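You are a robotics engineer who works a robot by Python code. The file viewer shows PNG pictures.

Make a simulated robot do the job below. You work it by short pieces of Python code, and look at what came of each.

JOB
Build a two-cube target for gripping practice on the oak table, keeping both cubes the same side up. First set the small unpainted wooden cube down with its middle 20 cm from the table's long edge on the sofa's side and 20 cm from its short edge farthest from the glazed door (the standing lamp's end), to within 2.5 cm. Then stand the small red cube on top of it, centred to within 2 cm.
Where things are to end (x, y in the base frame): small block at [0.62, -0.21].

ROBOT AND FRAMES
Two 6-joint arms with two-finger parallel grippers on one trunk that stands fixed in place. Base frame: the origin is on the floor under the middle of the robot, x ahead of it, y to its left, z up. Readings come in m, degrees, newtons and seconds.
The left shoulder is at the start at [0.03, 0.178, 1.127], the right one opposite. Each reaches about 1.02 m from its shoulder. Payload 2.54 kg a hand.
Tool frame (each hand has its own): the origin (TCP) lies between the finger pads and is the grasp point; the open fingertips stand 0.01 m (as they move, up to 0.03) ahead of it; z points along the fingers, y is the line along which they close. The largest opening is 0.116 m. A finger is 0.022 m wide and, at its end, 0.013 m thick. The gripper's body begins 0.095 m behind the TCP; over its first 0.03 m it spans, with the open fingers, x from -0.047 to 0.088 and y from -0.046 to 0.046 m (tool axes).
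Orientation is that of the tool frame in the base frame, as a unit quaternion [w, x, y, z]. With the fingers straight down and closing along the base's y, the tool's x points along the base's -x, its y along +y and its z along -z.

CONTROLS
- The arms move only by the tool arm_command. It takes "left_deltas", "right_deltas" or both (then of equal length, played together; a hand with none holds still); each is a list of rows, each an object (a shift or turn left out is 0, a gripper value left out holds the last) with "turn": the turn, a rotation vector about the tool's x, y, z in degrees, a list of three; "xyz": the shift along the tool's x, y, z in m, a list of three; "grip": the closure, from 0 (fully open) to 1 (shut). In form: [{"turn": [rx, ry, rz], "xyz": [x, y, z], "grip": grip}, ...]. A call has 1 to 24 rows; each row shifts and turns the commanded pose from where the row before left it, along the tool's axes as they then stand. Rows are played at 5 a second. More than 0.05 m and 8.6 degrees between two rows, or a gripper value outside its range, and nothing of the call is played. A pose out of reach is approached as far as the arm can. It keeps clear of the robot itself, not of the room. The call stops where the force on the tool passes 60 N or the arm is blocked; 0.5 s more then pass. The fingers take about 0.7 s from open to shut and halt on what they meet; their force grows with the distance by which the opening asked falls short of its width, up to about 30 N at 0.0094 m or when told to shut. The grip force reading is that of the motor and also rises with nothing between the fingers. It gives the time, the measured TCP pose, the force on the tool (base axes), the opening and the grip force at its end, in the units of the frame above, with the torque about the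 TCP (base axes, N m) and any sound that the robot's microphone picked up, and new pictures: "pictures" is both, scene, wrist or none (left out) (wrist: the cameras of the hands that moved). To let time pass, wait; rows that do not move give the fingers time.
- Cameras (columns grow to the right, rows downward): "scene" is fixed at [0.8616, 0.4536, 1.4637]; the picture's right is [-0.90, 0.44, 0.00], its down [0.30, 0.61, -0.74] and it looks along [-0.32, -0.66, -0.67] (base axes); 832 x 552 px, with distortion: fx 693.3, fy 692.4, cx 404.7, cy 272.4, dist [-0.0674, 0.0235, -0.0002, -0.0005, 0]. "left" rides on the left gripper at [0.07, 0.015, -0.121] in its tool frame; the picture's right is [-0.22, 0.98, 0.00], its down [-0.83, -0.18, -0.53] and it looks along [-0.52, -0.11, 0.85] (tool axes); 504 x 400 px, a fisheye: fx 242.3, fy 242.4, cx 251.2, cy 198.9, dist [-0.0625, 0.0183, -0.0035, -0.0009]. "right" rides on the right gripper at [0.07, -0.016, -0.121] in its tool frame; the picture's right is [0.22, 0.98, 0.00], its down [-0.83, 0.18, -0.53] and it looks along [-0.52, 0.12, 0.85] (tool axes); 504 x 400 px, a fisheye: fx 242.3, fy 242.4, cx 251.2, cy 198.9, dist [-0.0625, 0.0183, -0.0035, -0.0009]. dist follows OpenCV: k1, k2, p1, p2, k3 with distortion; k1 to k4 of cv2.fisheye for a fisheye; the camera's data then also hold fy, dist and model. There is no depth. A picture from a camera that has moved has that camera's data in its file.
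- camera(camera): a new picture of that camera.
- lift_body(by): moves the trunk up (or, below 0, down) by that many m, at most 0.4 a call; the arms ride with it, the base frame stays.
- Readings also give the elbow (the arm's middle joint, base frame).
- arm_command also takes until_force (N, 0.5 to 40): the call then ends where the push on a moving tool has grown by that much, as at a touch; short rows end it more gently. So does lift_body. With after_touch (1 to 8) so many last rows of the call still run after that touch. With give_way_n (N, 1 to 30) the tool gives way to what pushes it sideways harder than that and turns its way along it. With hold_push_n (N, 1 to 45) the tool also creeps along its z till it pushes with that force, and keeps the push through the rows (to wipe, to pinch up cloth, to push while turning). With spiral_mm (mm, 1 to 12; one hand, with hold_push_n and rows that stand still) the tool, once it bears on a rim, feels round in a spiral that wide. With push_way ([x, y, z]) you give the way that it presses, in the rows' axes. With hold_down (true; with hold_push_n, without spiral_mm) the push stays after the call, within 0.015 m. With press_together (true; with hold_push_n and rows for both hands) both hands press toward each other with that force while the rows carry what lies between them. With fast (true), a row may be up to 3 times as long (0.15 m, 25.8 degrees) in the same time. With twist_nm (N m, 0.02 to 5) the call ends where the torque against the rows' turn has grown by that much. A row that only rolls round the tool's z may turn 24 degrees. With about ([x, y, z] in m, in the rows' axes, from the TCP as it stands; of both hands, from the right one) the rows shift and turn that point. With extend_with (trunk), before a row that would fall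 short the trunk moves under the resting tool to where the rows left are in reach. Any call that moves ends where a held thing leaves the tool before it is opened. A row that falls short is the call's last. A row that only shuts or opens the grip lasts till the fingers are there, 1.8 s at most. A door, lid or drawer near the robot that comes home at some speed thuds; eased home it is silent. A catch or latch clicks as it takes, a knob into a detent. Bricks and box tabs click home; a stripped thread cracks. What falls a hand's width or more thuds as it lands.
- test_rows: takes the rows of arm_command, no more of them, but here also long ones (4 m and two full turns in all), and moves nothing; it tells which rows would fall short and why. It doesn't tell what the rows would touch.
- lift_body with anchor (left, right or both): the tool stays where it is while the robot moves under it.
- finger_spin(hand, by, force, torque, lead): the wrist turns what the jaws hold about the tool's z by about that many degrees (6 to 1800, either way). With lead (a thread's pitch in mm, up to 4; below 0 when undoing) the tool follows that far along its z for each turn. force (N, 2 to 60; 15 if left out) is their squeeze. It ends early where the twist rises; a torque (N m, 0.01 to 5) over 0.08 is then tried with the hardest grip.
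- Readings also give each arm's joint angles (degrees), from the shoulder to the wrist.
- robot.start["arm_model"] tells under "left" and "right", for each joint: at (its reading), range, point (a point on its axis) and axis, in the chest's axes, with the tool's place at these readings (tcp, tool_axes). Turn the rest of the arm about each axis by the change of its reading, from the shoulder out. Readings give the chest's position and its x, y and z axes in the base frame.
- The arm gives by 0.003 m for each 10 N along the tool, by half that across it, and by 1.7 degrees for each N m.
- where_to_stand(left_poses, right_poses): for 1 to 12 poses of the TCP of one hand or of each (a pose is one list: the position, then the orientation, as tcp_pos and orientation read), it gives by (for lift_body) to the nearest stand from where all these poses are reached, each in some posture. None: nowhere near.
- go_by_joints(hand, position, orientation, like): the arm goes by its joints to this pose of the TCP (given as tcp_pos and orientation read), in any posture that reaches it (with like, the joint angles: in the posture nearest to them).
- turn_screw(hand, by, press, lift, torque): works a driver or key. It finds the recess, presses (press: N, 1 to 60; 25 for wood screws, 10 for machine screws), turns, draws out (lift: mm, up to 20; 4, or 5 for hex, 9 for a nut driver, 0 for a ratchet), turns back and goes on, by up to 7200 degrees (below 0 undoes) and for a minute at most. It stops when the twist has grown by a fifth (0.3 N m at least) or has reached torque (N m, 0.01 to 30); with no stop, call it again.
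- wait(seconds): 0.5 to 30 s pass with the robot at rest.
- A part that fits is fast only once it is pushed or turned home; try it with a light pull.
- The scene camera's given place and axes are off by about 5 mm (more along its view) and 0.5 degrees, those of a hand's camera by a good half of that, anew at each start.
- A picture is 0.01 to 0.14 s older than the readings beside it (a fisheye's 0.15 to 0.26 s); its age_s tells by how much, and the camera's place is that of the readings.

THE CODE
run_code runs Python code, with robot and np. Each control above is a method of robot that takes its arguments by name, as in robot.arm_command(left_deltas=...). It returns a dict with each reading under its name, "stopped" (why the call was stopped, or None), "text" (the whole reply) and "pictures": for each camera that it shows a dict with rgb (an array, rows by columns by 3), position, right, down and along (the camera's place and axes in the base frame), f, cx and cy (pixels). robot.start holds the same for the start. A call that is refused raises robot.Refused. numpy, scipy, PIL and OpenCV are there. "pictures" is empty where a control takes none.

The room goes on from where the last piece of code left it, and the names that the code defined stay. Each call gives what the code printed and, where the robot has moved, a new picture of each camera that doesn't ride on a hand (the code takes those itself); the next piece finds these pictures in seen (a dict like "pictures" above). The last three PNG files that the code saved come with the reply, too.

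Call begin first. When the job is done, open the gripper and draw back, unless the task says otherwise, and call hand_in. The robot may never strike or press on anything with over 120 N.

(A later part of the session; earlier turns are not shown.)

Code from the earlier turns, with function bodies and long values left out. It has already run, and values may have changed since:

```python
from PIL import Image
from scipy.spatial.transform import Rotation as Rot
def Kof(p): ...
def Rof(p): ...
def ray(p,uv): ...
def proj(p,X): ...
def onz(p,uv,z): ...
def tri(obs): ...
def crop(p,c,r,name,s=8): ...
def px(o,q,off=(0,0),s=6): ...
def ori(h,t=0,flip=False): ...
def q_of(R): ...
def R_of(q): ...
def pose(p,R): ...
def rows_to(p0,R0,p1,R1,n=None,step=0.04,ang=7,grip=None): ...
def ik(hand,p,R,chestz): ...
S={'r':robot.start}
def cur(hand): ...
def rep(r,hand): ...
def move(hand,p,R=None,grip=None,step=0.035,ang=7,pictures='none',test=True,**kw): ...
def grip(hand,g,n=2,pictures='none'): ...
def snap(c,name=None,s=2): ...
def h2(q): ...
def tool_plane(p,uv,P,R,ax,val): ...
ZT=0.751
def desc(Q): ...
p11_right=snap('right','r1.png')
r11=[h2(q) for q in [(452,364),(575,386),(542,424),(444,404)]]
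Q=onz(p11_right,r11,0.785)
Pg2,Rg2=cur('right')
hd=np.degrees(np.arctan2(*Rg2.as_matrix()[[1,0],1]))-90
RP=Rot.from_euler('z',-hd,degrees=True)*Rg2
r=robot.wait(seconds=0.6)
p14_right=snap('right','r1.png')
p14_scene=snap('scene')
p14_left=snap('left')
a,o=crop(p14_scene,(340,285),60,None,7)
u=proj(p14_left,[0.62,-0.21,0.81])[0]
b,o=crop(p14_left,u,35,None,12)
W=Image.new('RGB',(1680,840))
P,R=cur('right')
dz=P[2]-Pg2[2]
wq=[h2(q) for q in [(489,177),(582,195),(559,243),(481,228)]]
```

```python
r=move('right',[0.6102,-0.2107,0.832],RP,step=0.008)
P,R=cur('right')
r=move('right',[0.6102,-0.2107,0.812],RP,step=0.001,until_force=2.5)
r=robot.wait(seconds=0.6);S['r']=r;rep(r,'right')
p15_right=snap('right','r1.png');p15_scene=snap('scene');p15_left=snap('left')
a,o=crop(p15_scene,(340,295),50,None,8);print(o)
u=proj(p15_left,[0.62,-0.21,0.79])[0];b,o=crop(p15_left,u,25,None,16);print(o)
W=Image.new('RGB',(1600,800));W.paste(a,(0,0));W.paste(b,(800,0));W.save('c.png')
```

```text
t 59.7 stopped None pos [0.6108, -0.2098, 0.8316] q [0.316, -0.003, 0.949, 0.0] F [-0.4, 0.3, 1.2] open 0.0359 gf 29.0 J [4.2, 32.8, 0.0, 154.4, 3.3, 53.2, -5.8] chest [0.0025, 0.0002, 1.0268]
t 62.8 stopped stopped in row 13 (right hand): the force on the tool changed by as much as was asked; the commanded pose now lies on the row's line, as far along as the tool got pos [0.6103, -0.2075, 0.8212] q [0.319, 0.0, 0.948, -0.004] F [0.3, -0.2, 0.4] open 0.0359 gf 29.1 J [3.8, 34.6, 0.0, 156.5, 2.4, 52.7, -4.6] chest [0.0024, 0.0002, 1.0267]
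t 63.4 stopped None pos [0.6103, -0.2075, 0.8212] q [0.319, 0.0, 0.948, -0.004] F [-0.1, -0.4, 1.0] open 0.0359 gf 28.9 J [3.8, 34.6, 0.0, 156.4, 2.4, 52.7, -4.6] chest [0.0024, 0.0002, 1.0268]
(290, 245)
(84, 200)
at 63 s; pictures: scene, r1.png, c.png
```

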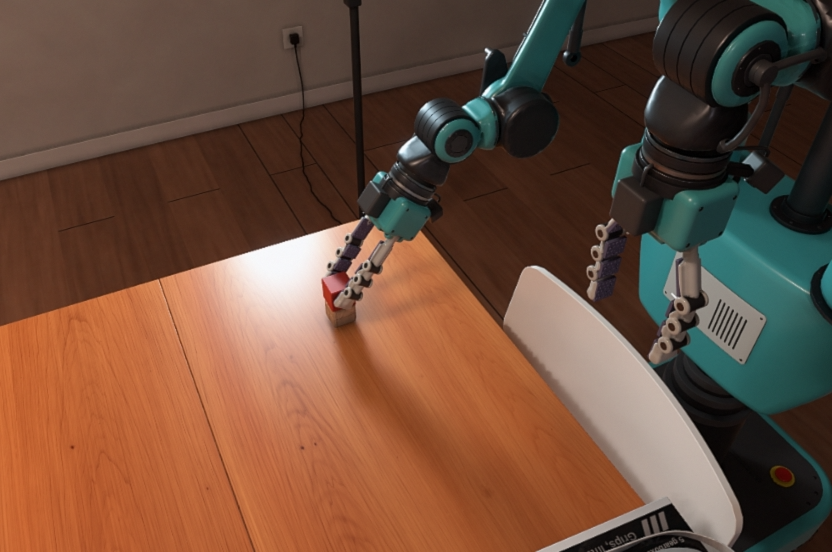

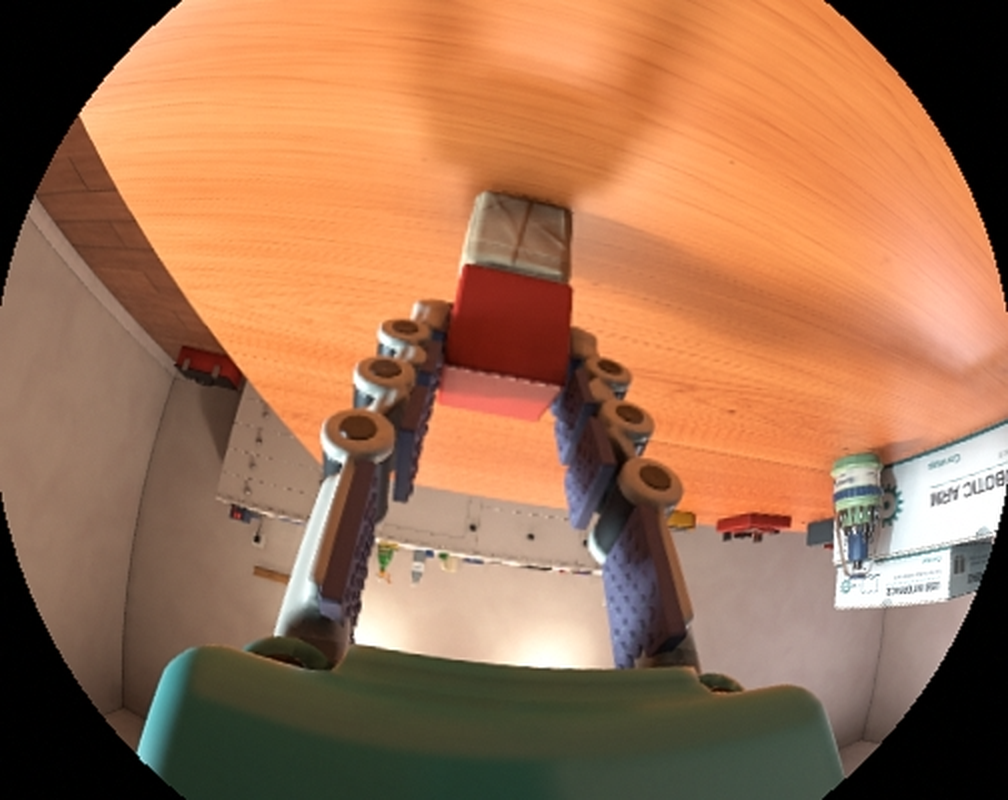

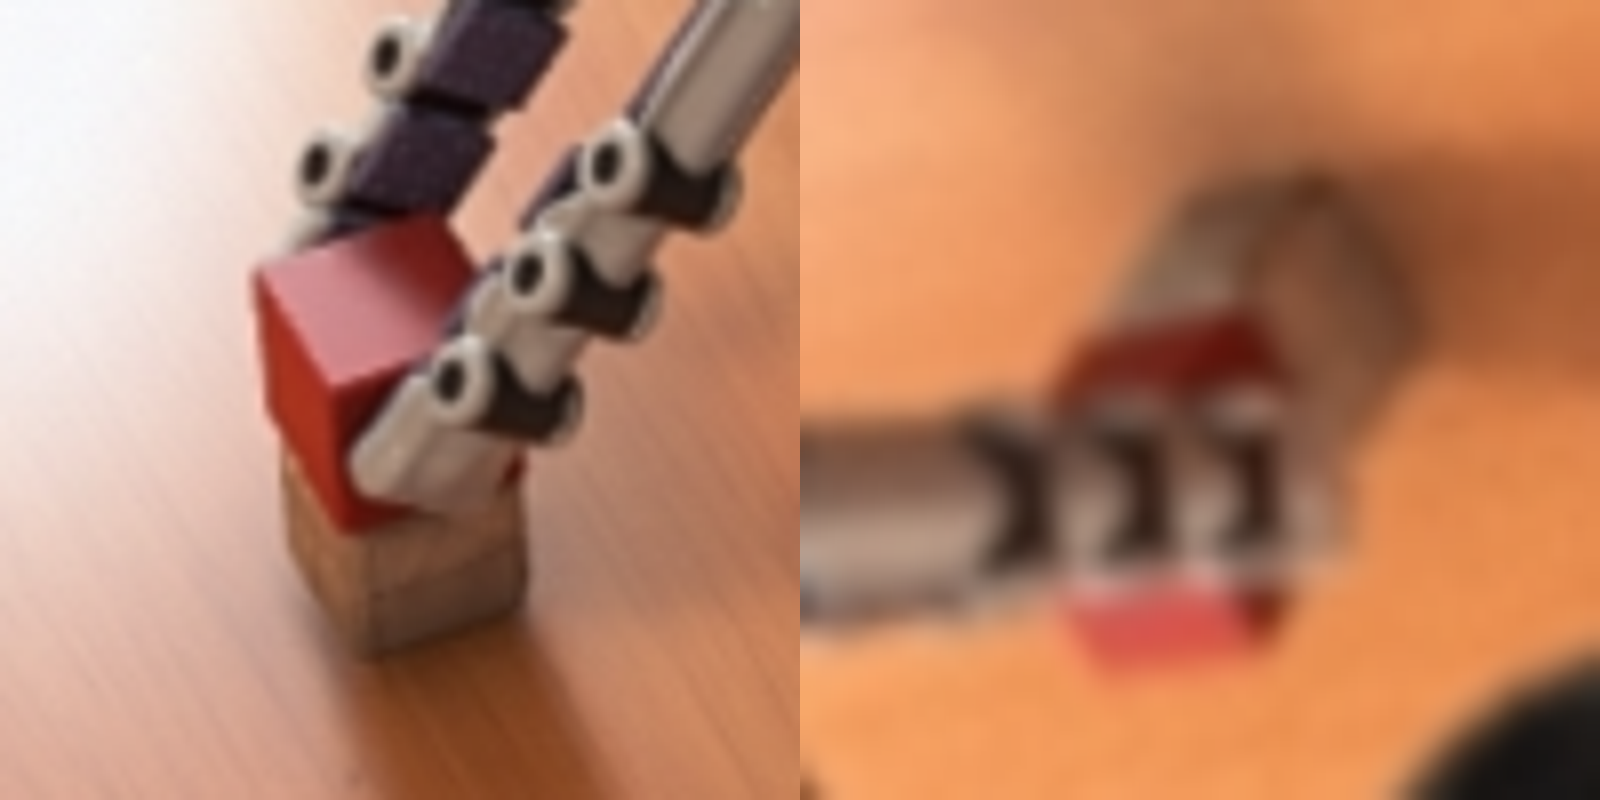

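```python
r=robot.arm_command(right_deltas=[{'grip':g} for g in (0.74,0.70,0.66,0.61,0.54,0.45,0.35,0.3,0.3)],pictures='none');S['r']=r;rep(r,'right')
P,R=cur('right')
r=move('right',P+[-0.03,0,0.07],R,step=0.012)
robot.wait(seconds=0.6)
p16_right=snap('right','r1.png');P16=cur('right')
r=move('right',[0.56,-0.30,1.0],ori(-10,15),grip=0.0)
r=robot.wait(seconds=2);S['r']=r;rep(r,'right')
p17_right=snap('right','r2.png');p17_scene=snap('scene');p17_left=snap('left')
a,o=crop(p17_scene,(340,298),40,None,10);print(o)
u=proj(p17_left,[0.62,-0.21,0.79])[0];b,o=crop(p17_left,u,25,None,16);print(o)
W=Image.new('RGB',(1600,800));W.paste(a,(0,0));W.paste(b,(800,0));W.save('c.png')
```

```text
t 65.9 stopped None pos [0.6113, -0.2082, 0.8204] q [0.319, 0.0, 0.948, -0.005] F [-0.3, -0.9, 0.4] open 0.0812 gf 0.0 J [3.7, 34.7, 0.0, 156.4, 2.3, 52.8, -4.5] chest [0.0024, 0.0002, 1.0268]
t 67.8 stopped None pos [0.5808, -0.2091, 0.8911] q [0.318, -0.001, 0.948, -0.003] F [-0.1, -0.7, -0.4] open 0.0812 gf 0.0 J [4.1, 19.8, 0.0, 146.2, 2.6, 52.9, -5.0] chest [0.0019, 0.0003, 1.0268]
t 69.8 stopped None pos [0.5585, -0.3025, 0.999] q [0.131, 0.087, 0.988, -0.007] F [-1.2, -0.4, -0.8] open 0.1162 gf 0.2 J [13.8, 12.8, 0.0, 114.1, 1.4, 74.8, -4.0] chest [0.0022, 0.0, 1.0268]
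t 71.8 stopped None pos [0.5587, -0.3024, 0.9988] q [0.132, 0.086, 0.987, -0.01] F [0.3, 0.3, 0.1] open 0.1162 gf 0.0 J [13.8, 12.8, 0.0, 114.2, 1.3, 74.7, -3.9] chest [0.0022, 0.0, 1.0268]
(300, 258)
(84, 200)
at 72 s; pictures: scene, r1.png, r2.png, c.png
```

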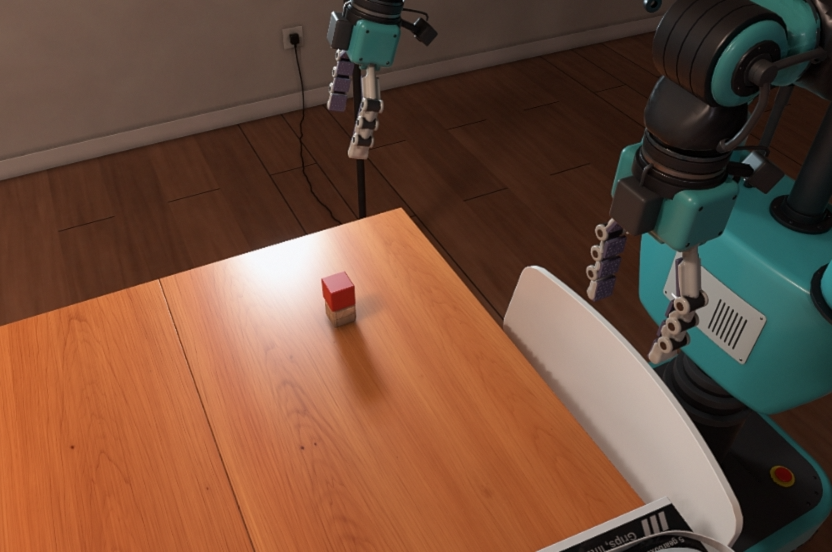

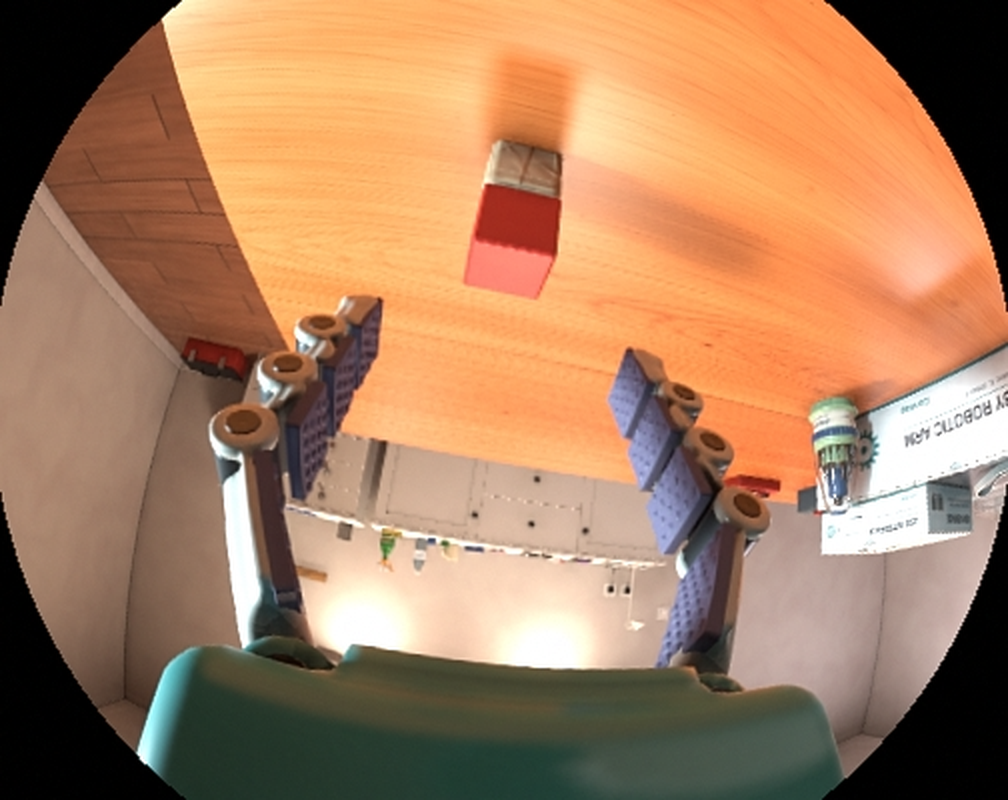

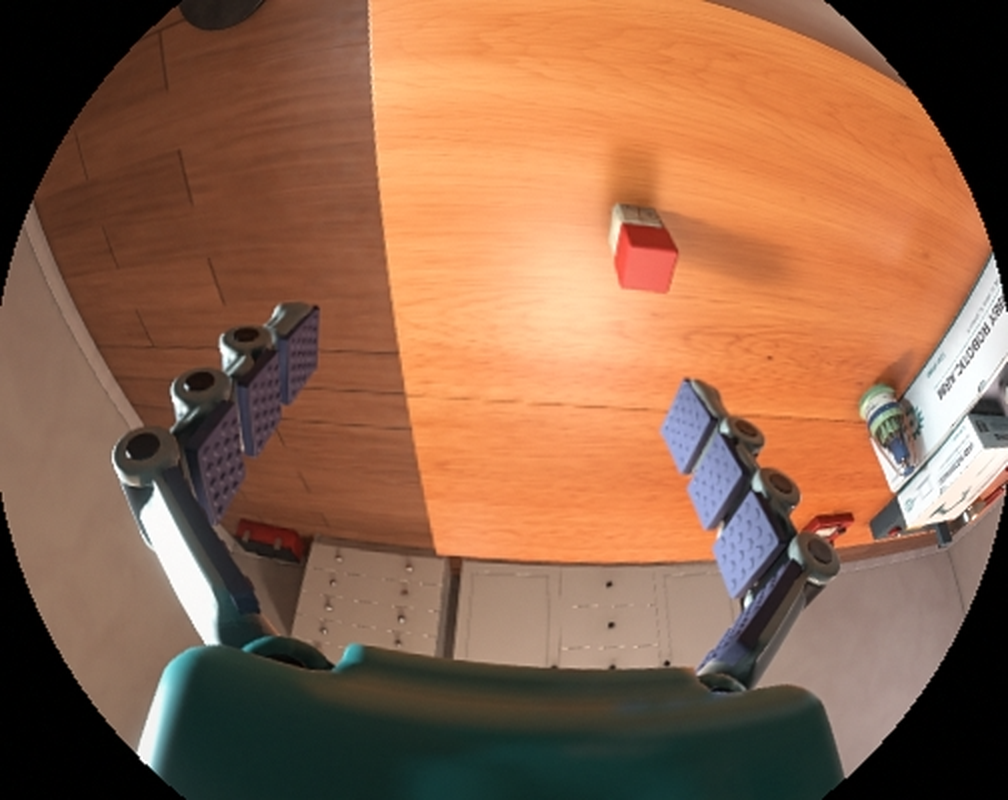

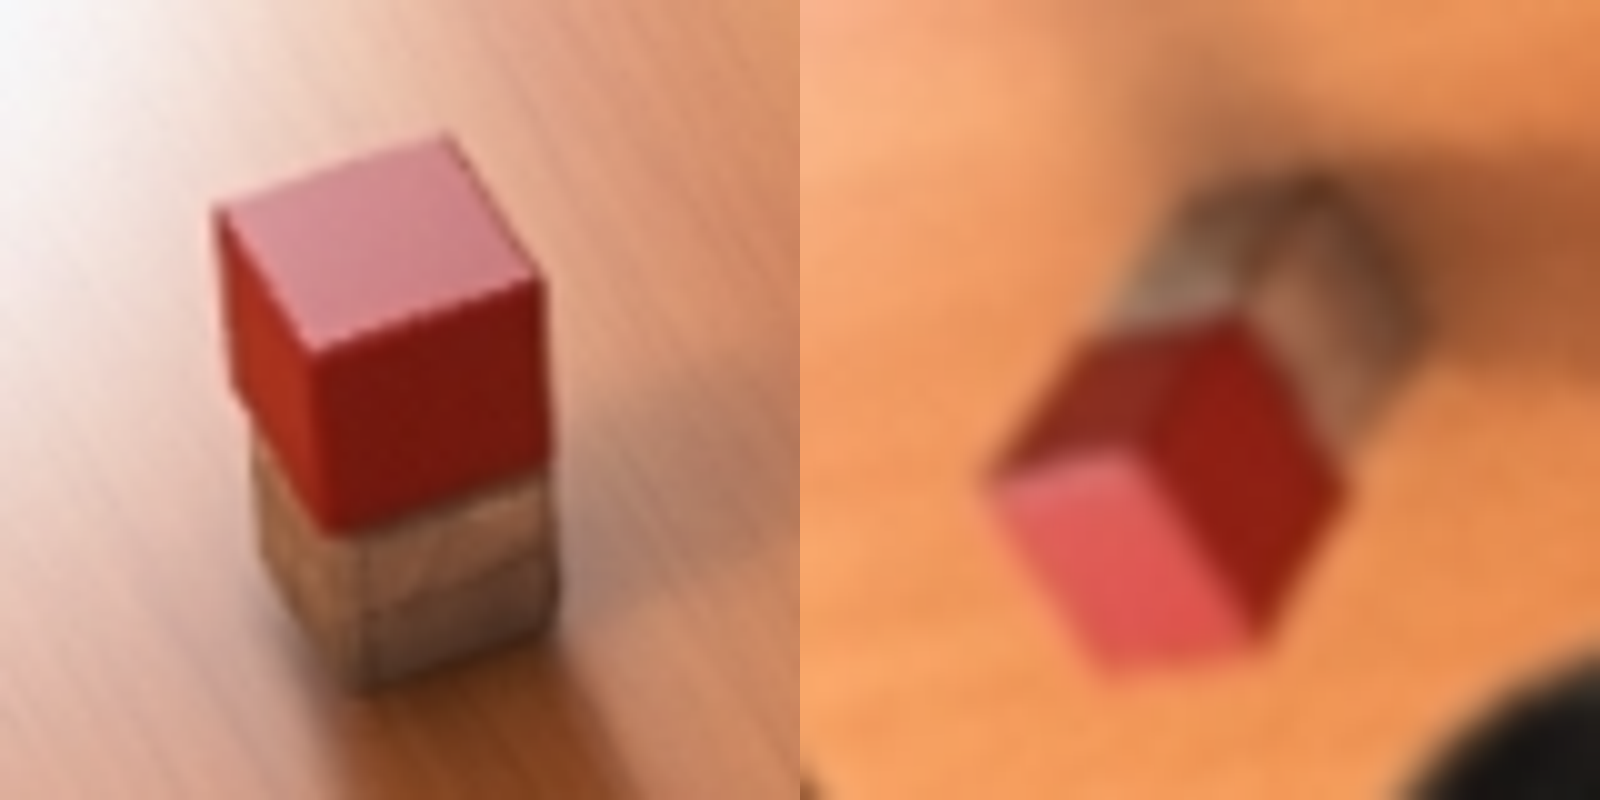

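```python
print('red top',desc(onz(p16_right,[h2(q) for q in [(473,238),(556,254),(538,298),(464,284)]],0.821)))
print('wood near bottom',onz(p16_right,[h2((495,140)),h2((563,154))],ZT))
print('edges',onz(p17_right,[h2(q) for q in [(370,20),(388,260),(720,5),(880,72)]],ZT))
r=robot.lift_body(by=0.1);S['r']=r
r=grip('left',0.0,n=3)
r=robot.wait(seconds=2);S['r']=r;rep(r,'right')
pf=snap('scene')
a,o=crop(pf,(340,298),40,'c.png',8)
print('stack change',np.abs(pf['rgb'][270:328,318:360].astype(int)-p17_scene['rgb'][270:328,318:360]).mean())
```

```text
red top (array([ 0.6184, -0.2093,  0.821 ]), [(0.0336, 92.3), (0.0343, 1.2), (0.0343, -88.0), (0.0342, 179.9)])
wood near bottom [[ 0.6052 -0.2274  0.751 ]
 [ 0.6042 -0.1931  0.751 ]]
edges [[ 0.4595 -0.4087  0.751 ]
 [ 0.6679 -0.4085  0.751 ]
 [ 0.4252 -0.1707  0.751 ]
 [ 0.4243 -0.0188  0.751 ]]
t 75.3 stopped None pos [0.4677, 0.1507, 1.1288] q [0.001, 0.004, 1.0, -0.001] F [-0.2, 0.3, 0.2] open 0.1158 gf 0.1 J [-3.5, 4.1, 0.0, 108.2, 0.2, 89.7, 3.0] chest [0.0027, -0.0006, 1.1243]
t 77.3 stopped None pos [0.5579, -0.3025, 1.0988] q [0.132, 0.086, 0.987, -0.01] F [0.2, 0.2, 0.2] open 0.1162 gf 0.0 J [13.8, 12.6, 0.0, 113.8, 1.3, 74.7, -3.9] chest [0.0027, -0.0006, 1.1243]
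stack change 0.8160919540229885
at 77 s; pictures: scene, c.png
```

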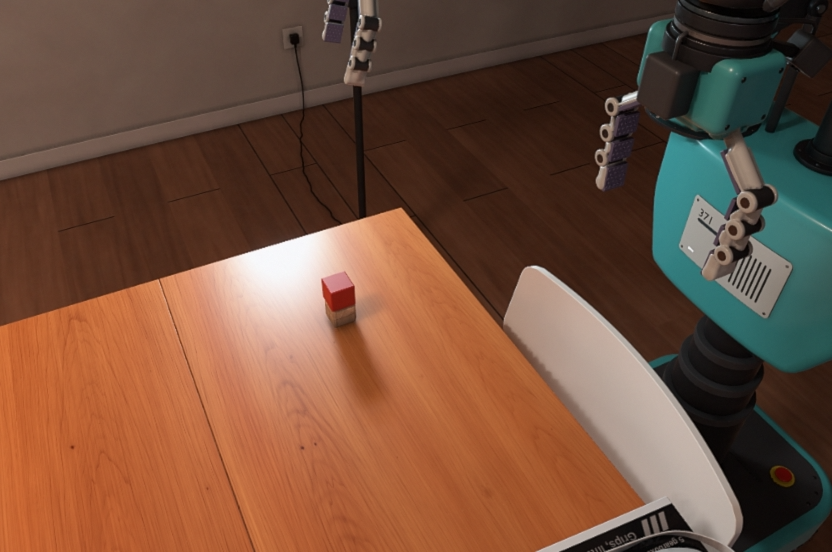

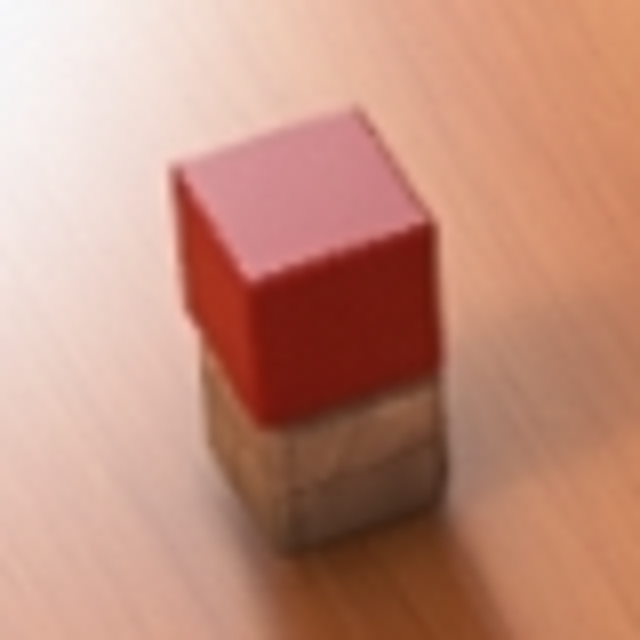

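Request:
hand_in()

```text
Handed in.
```

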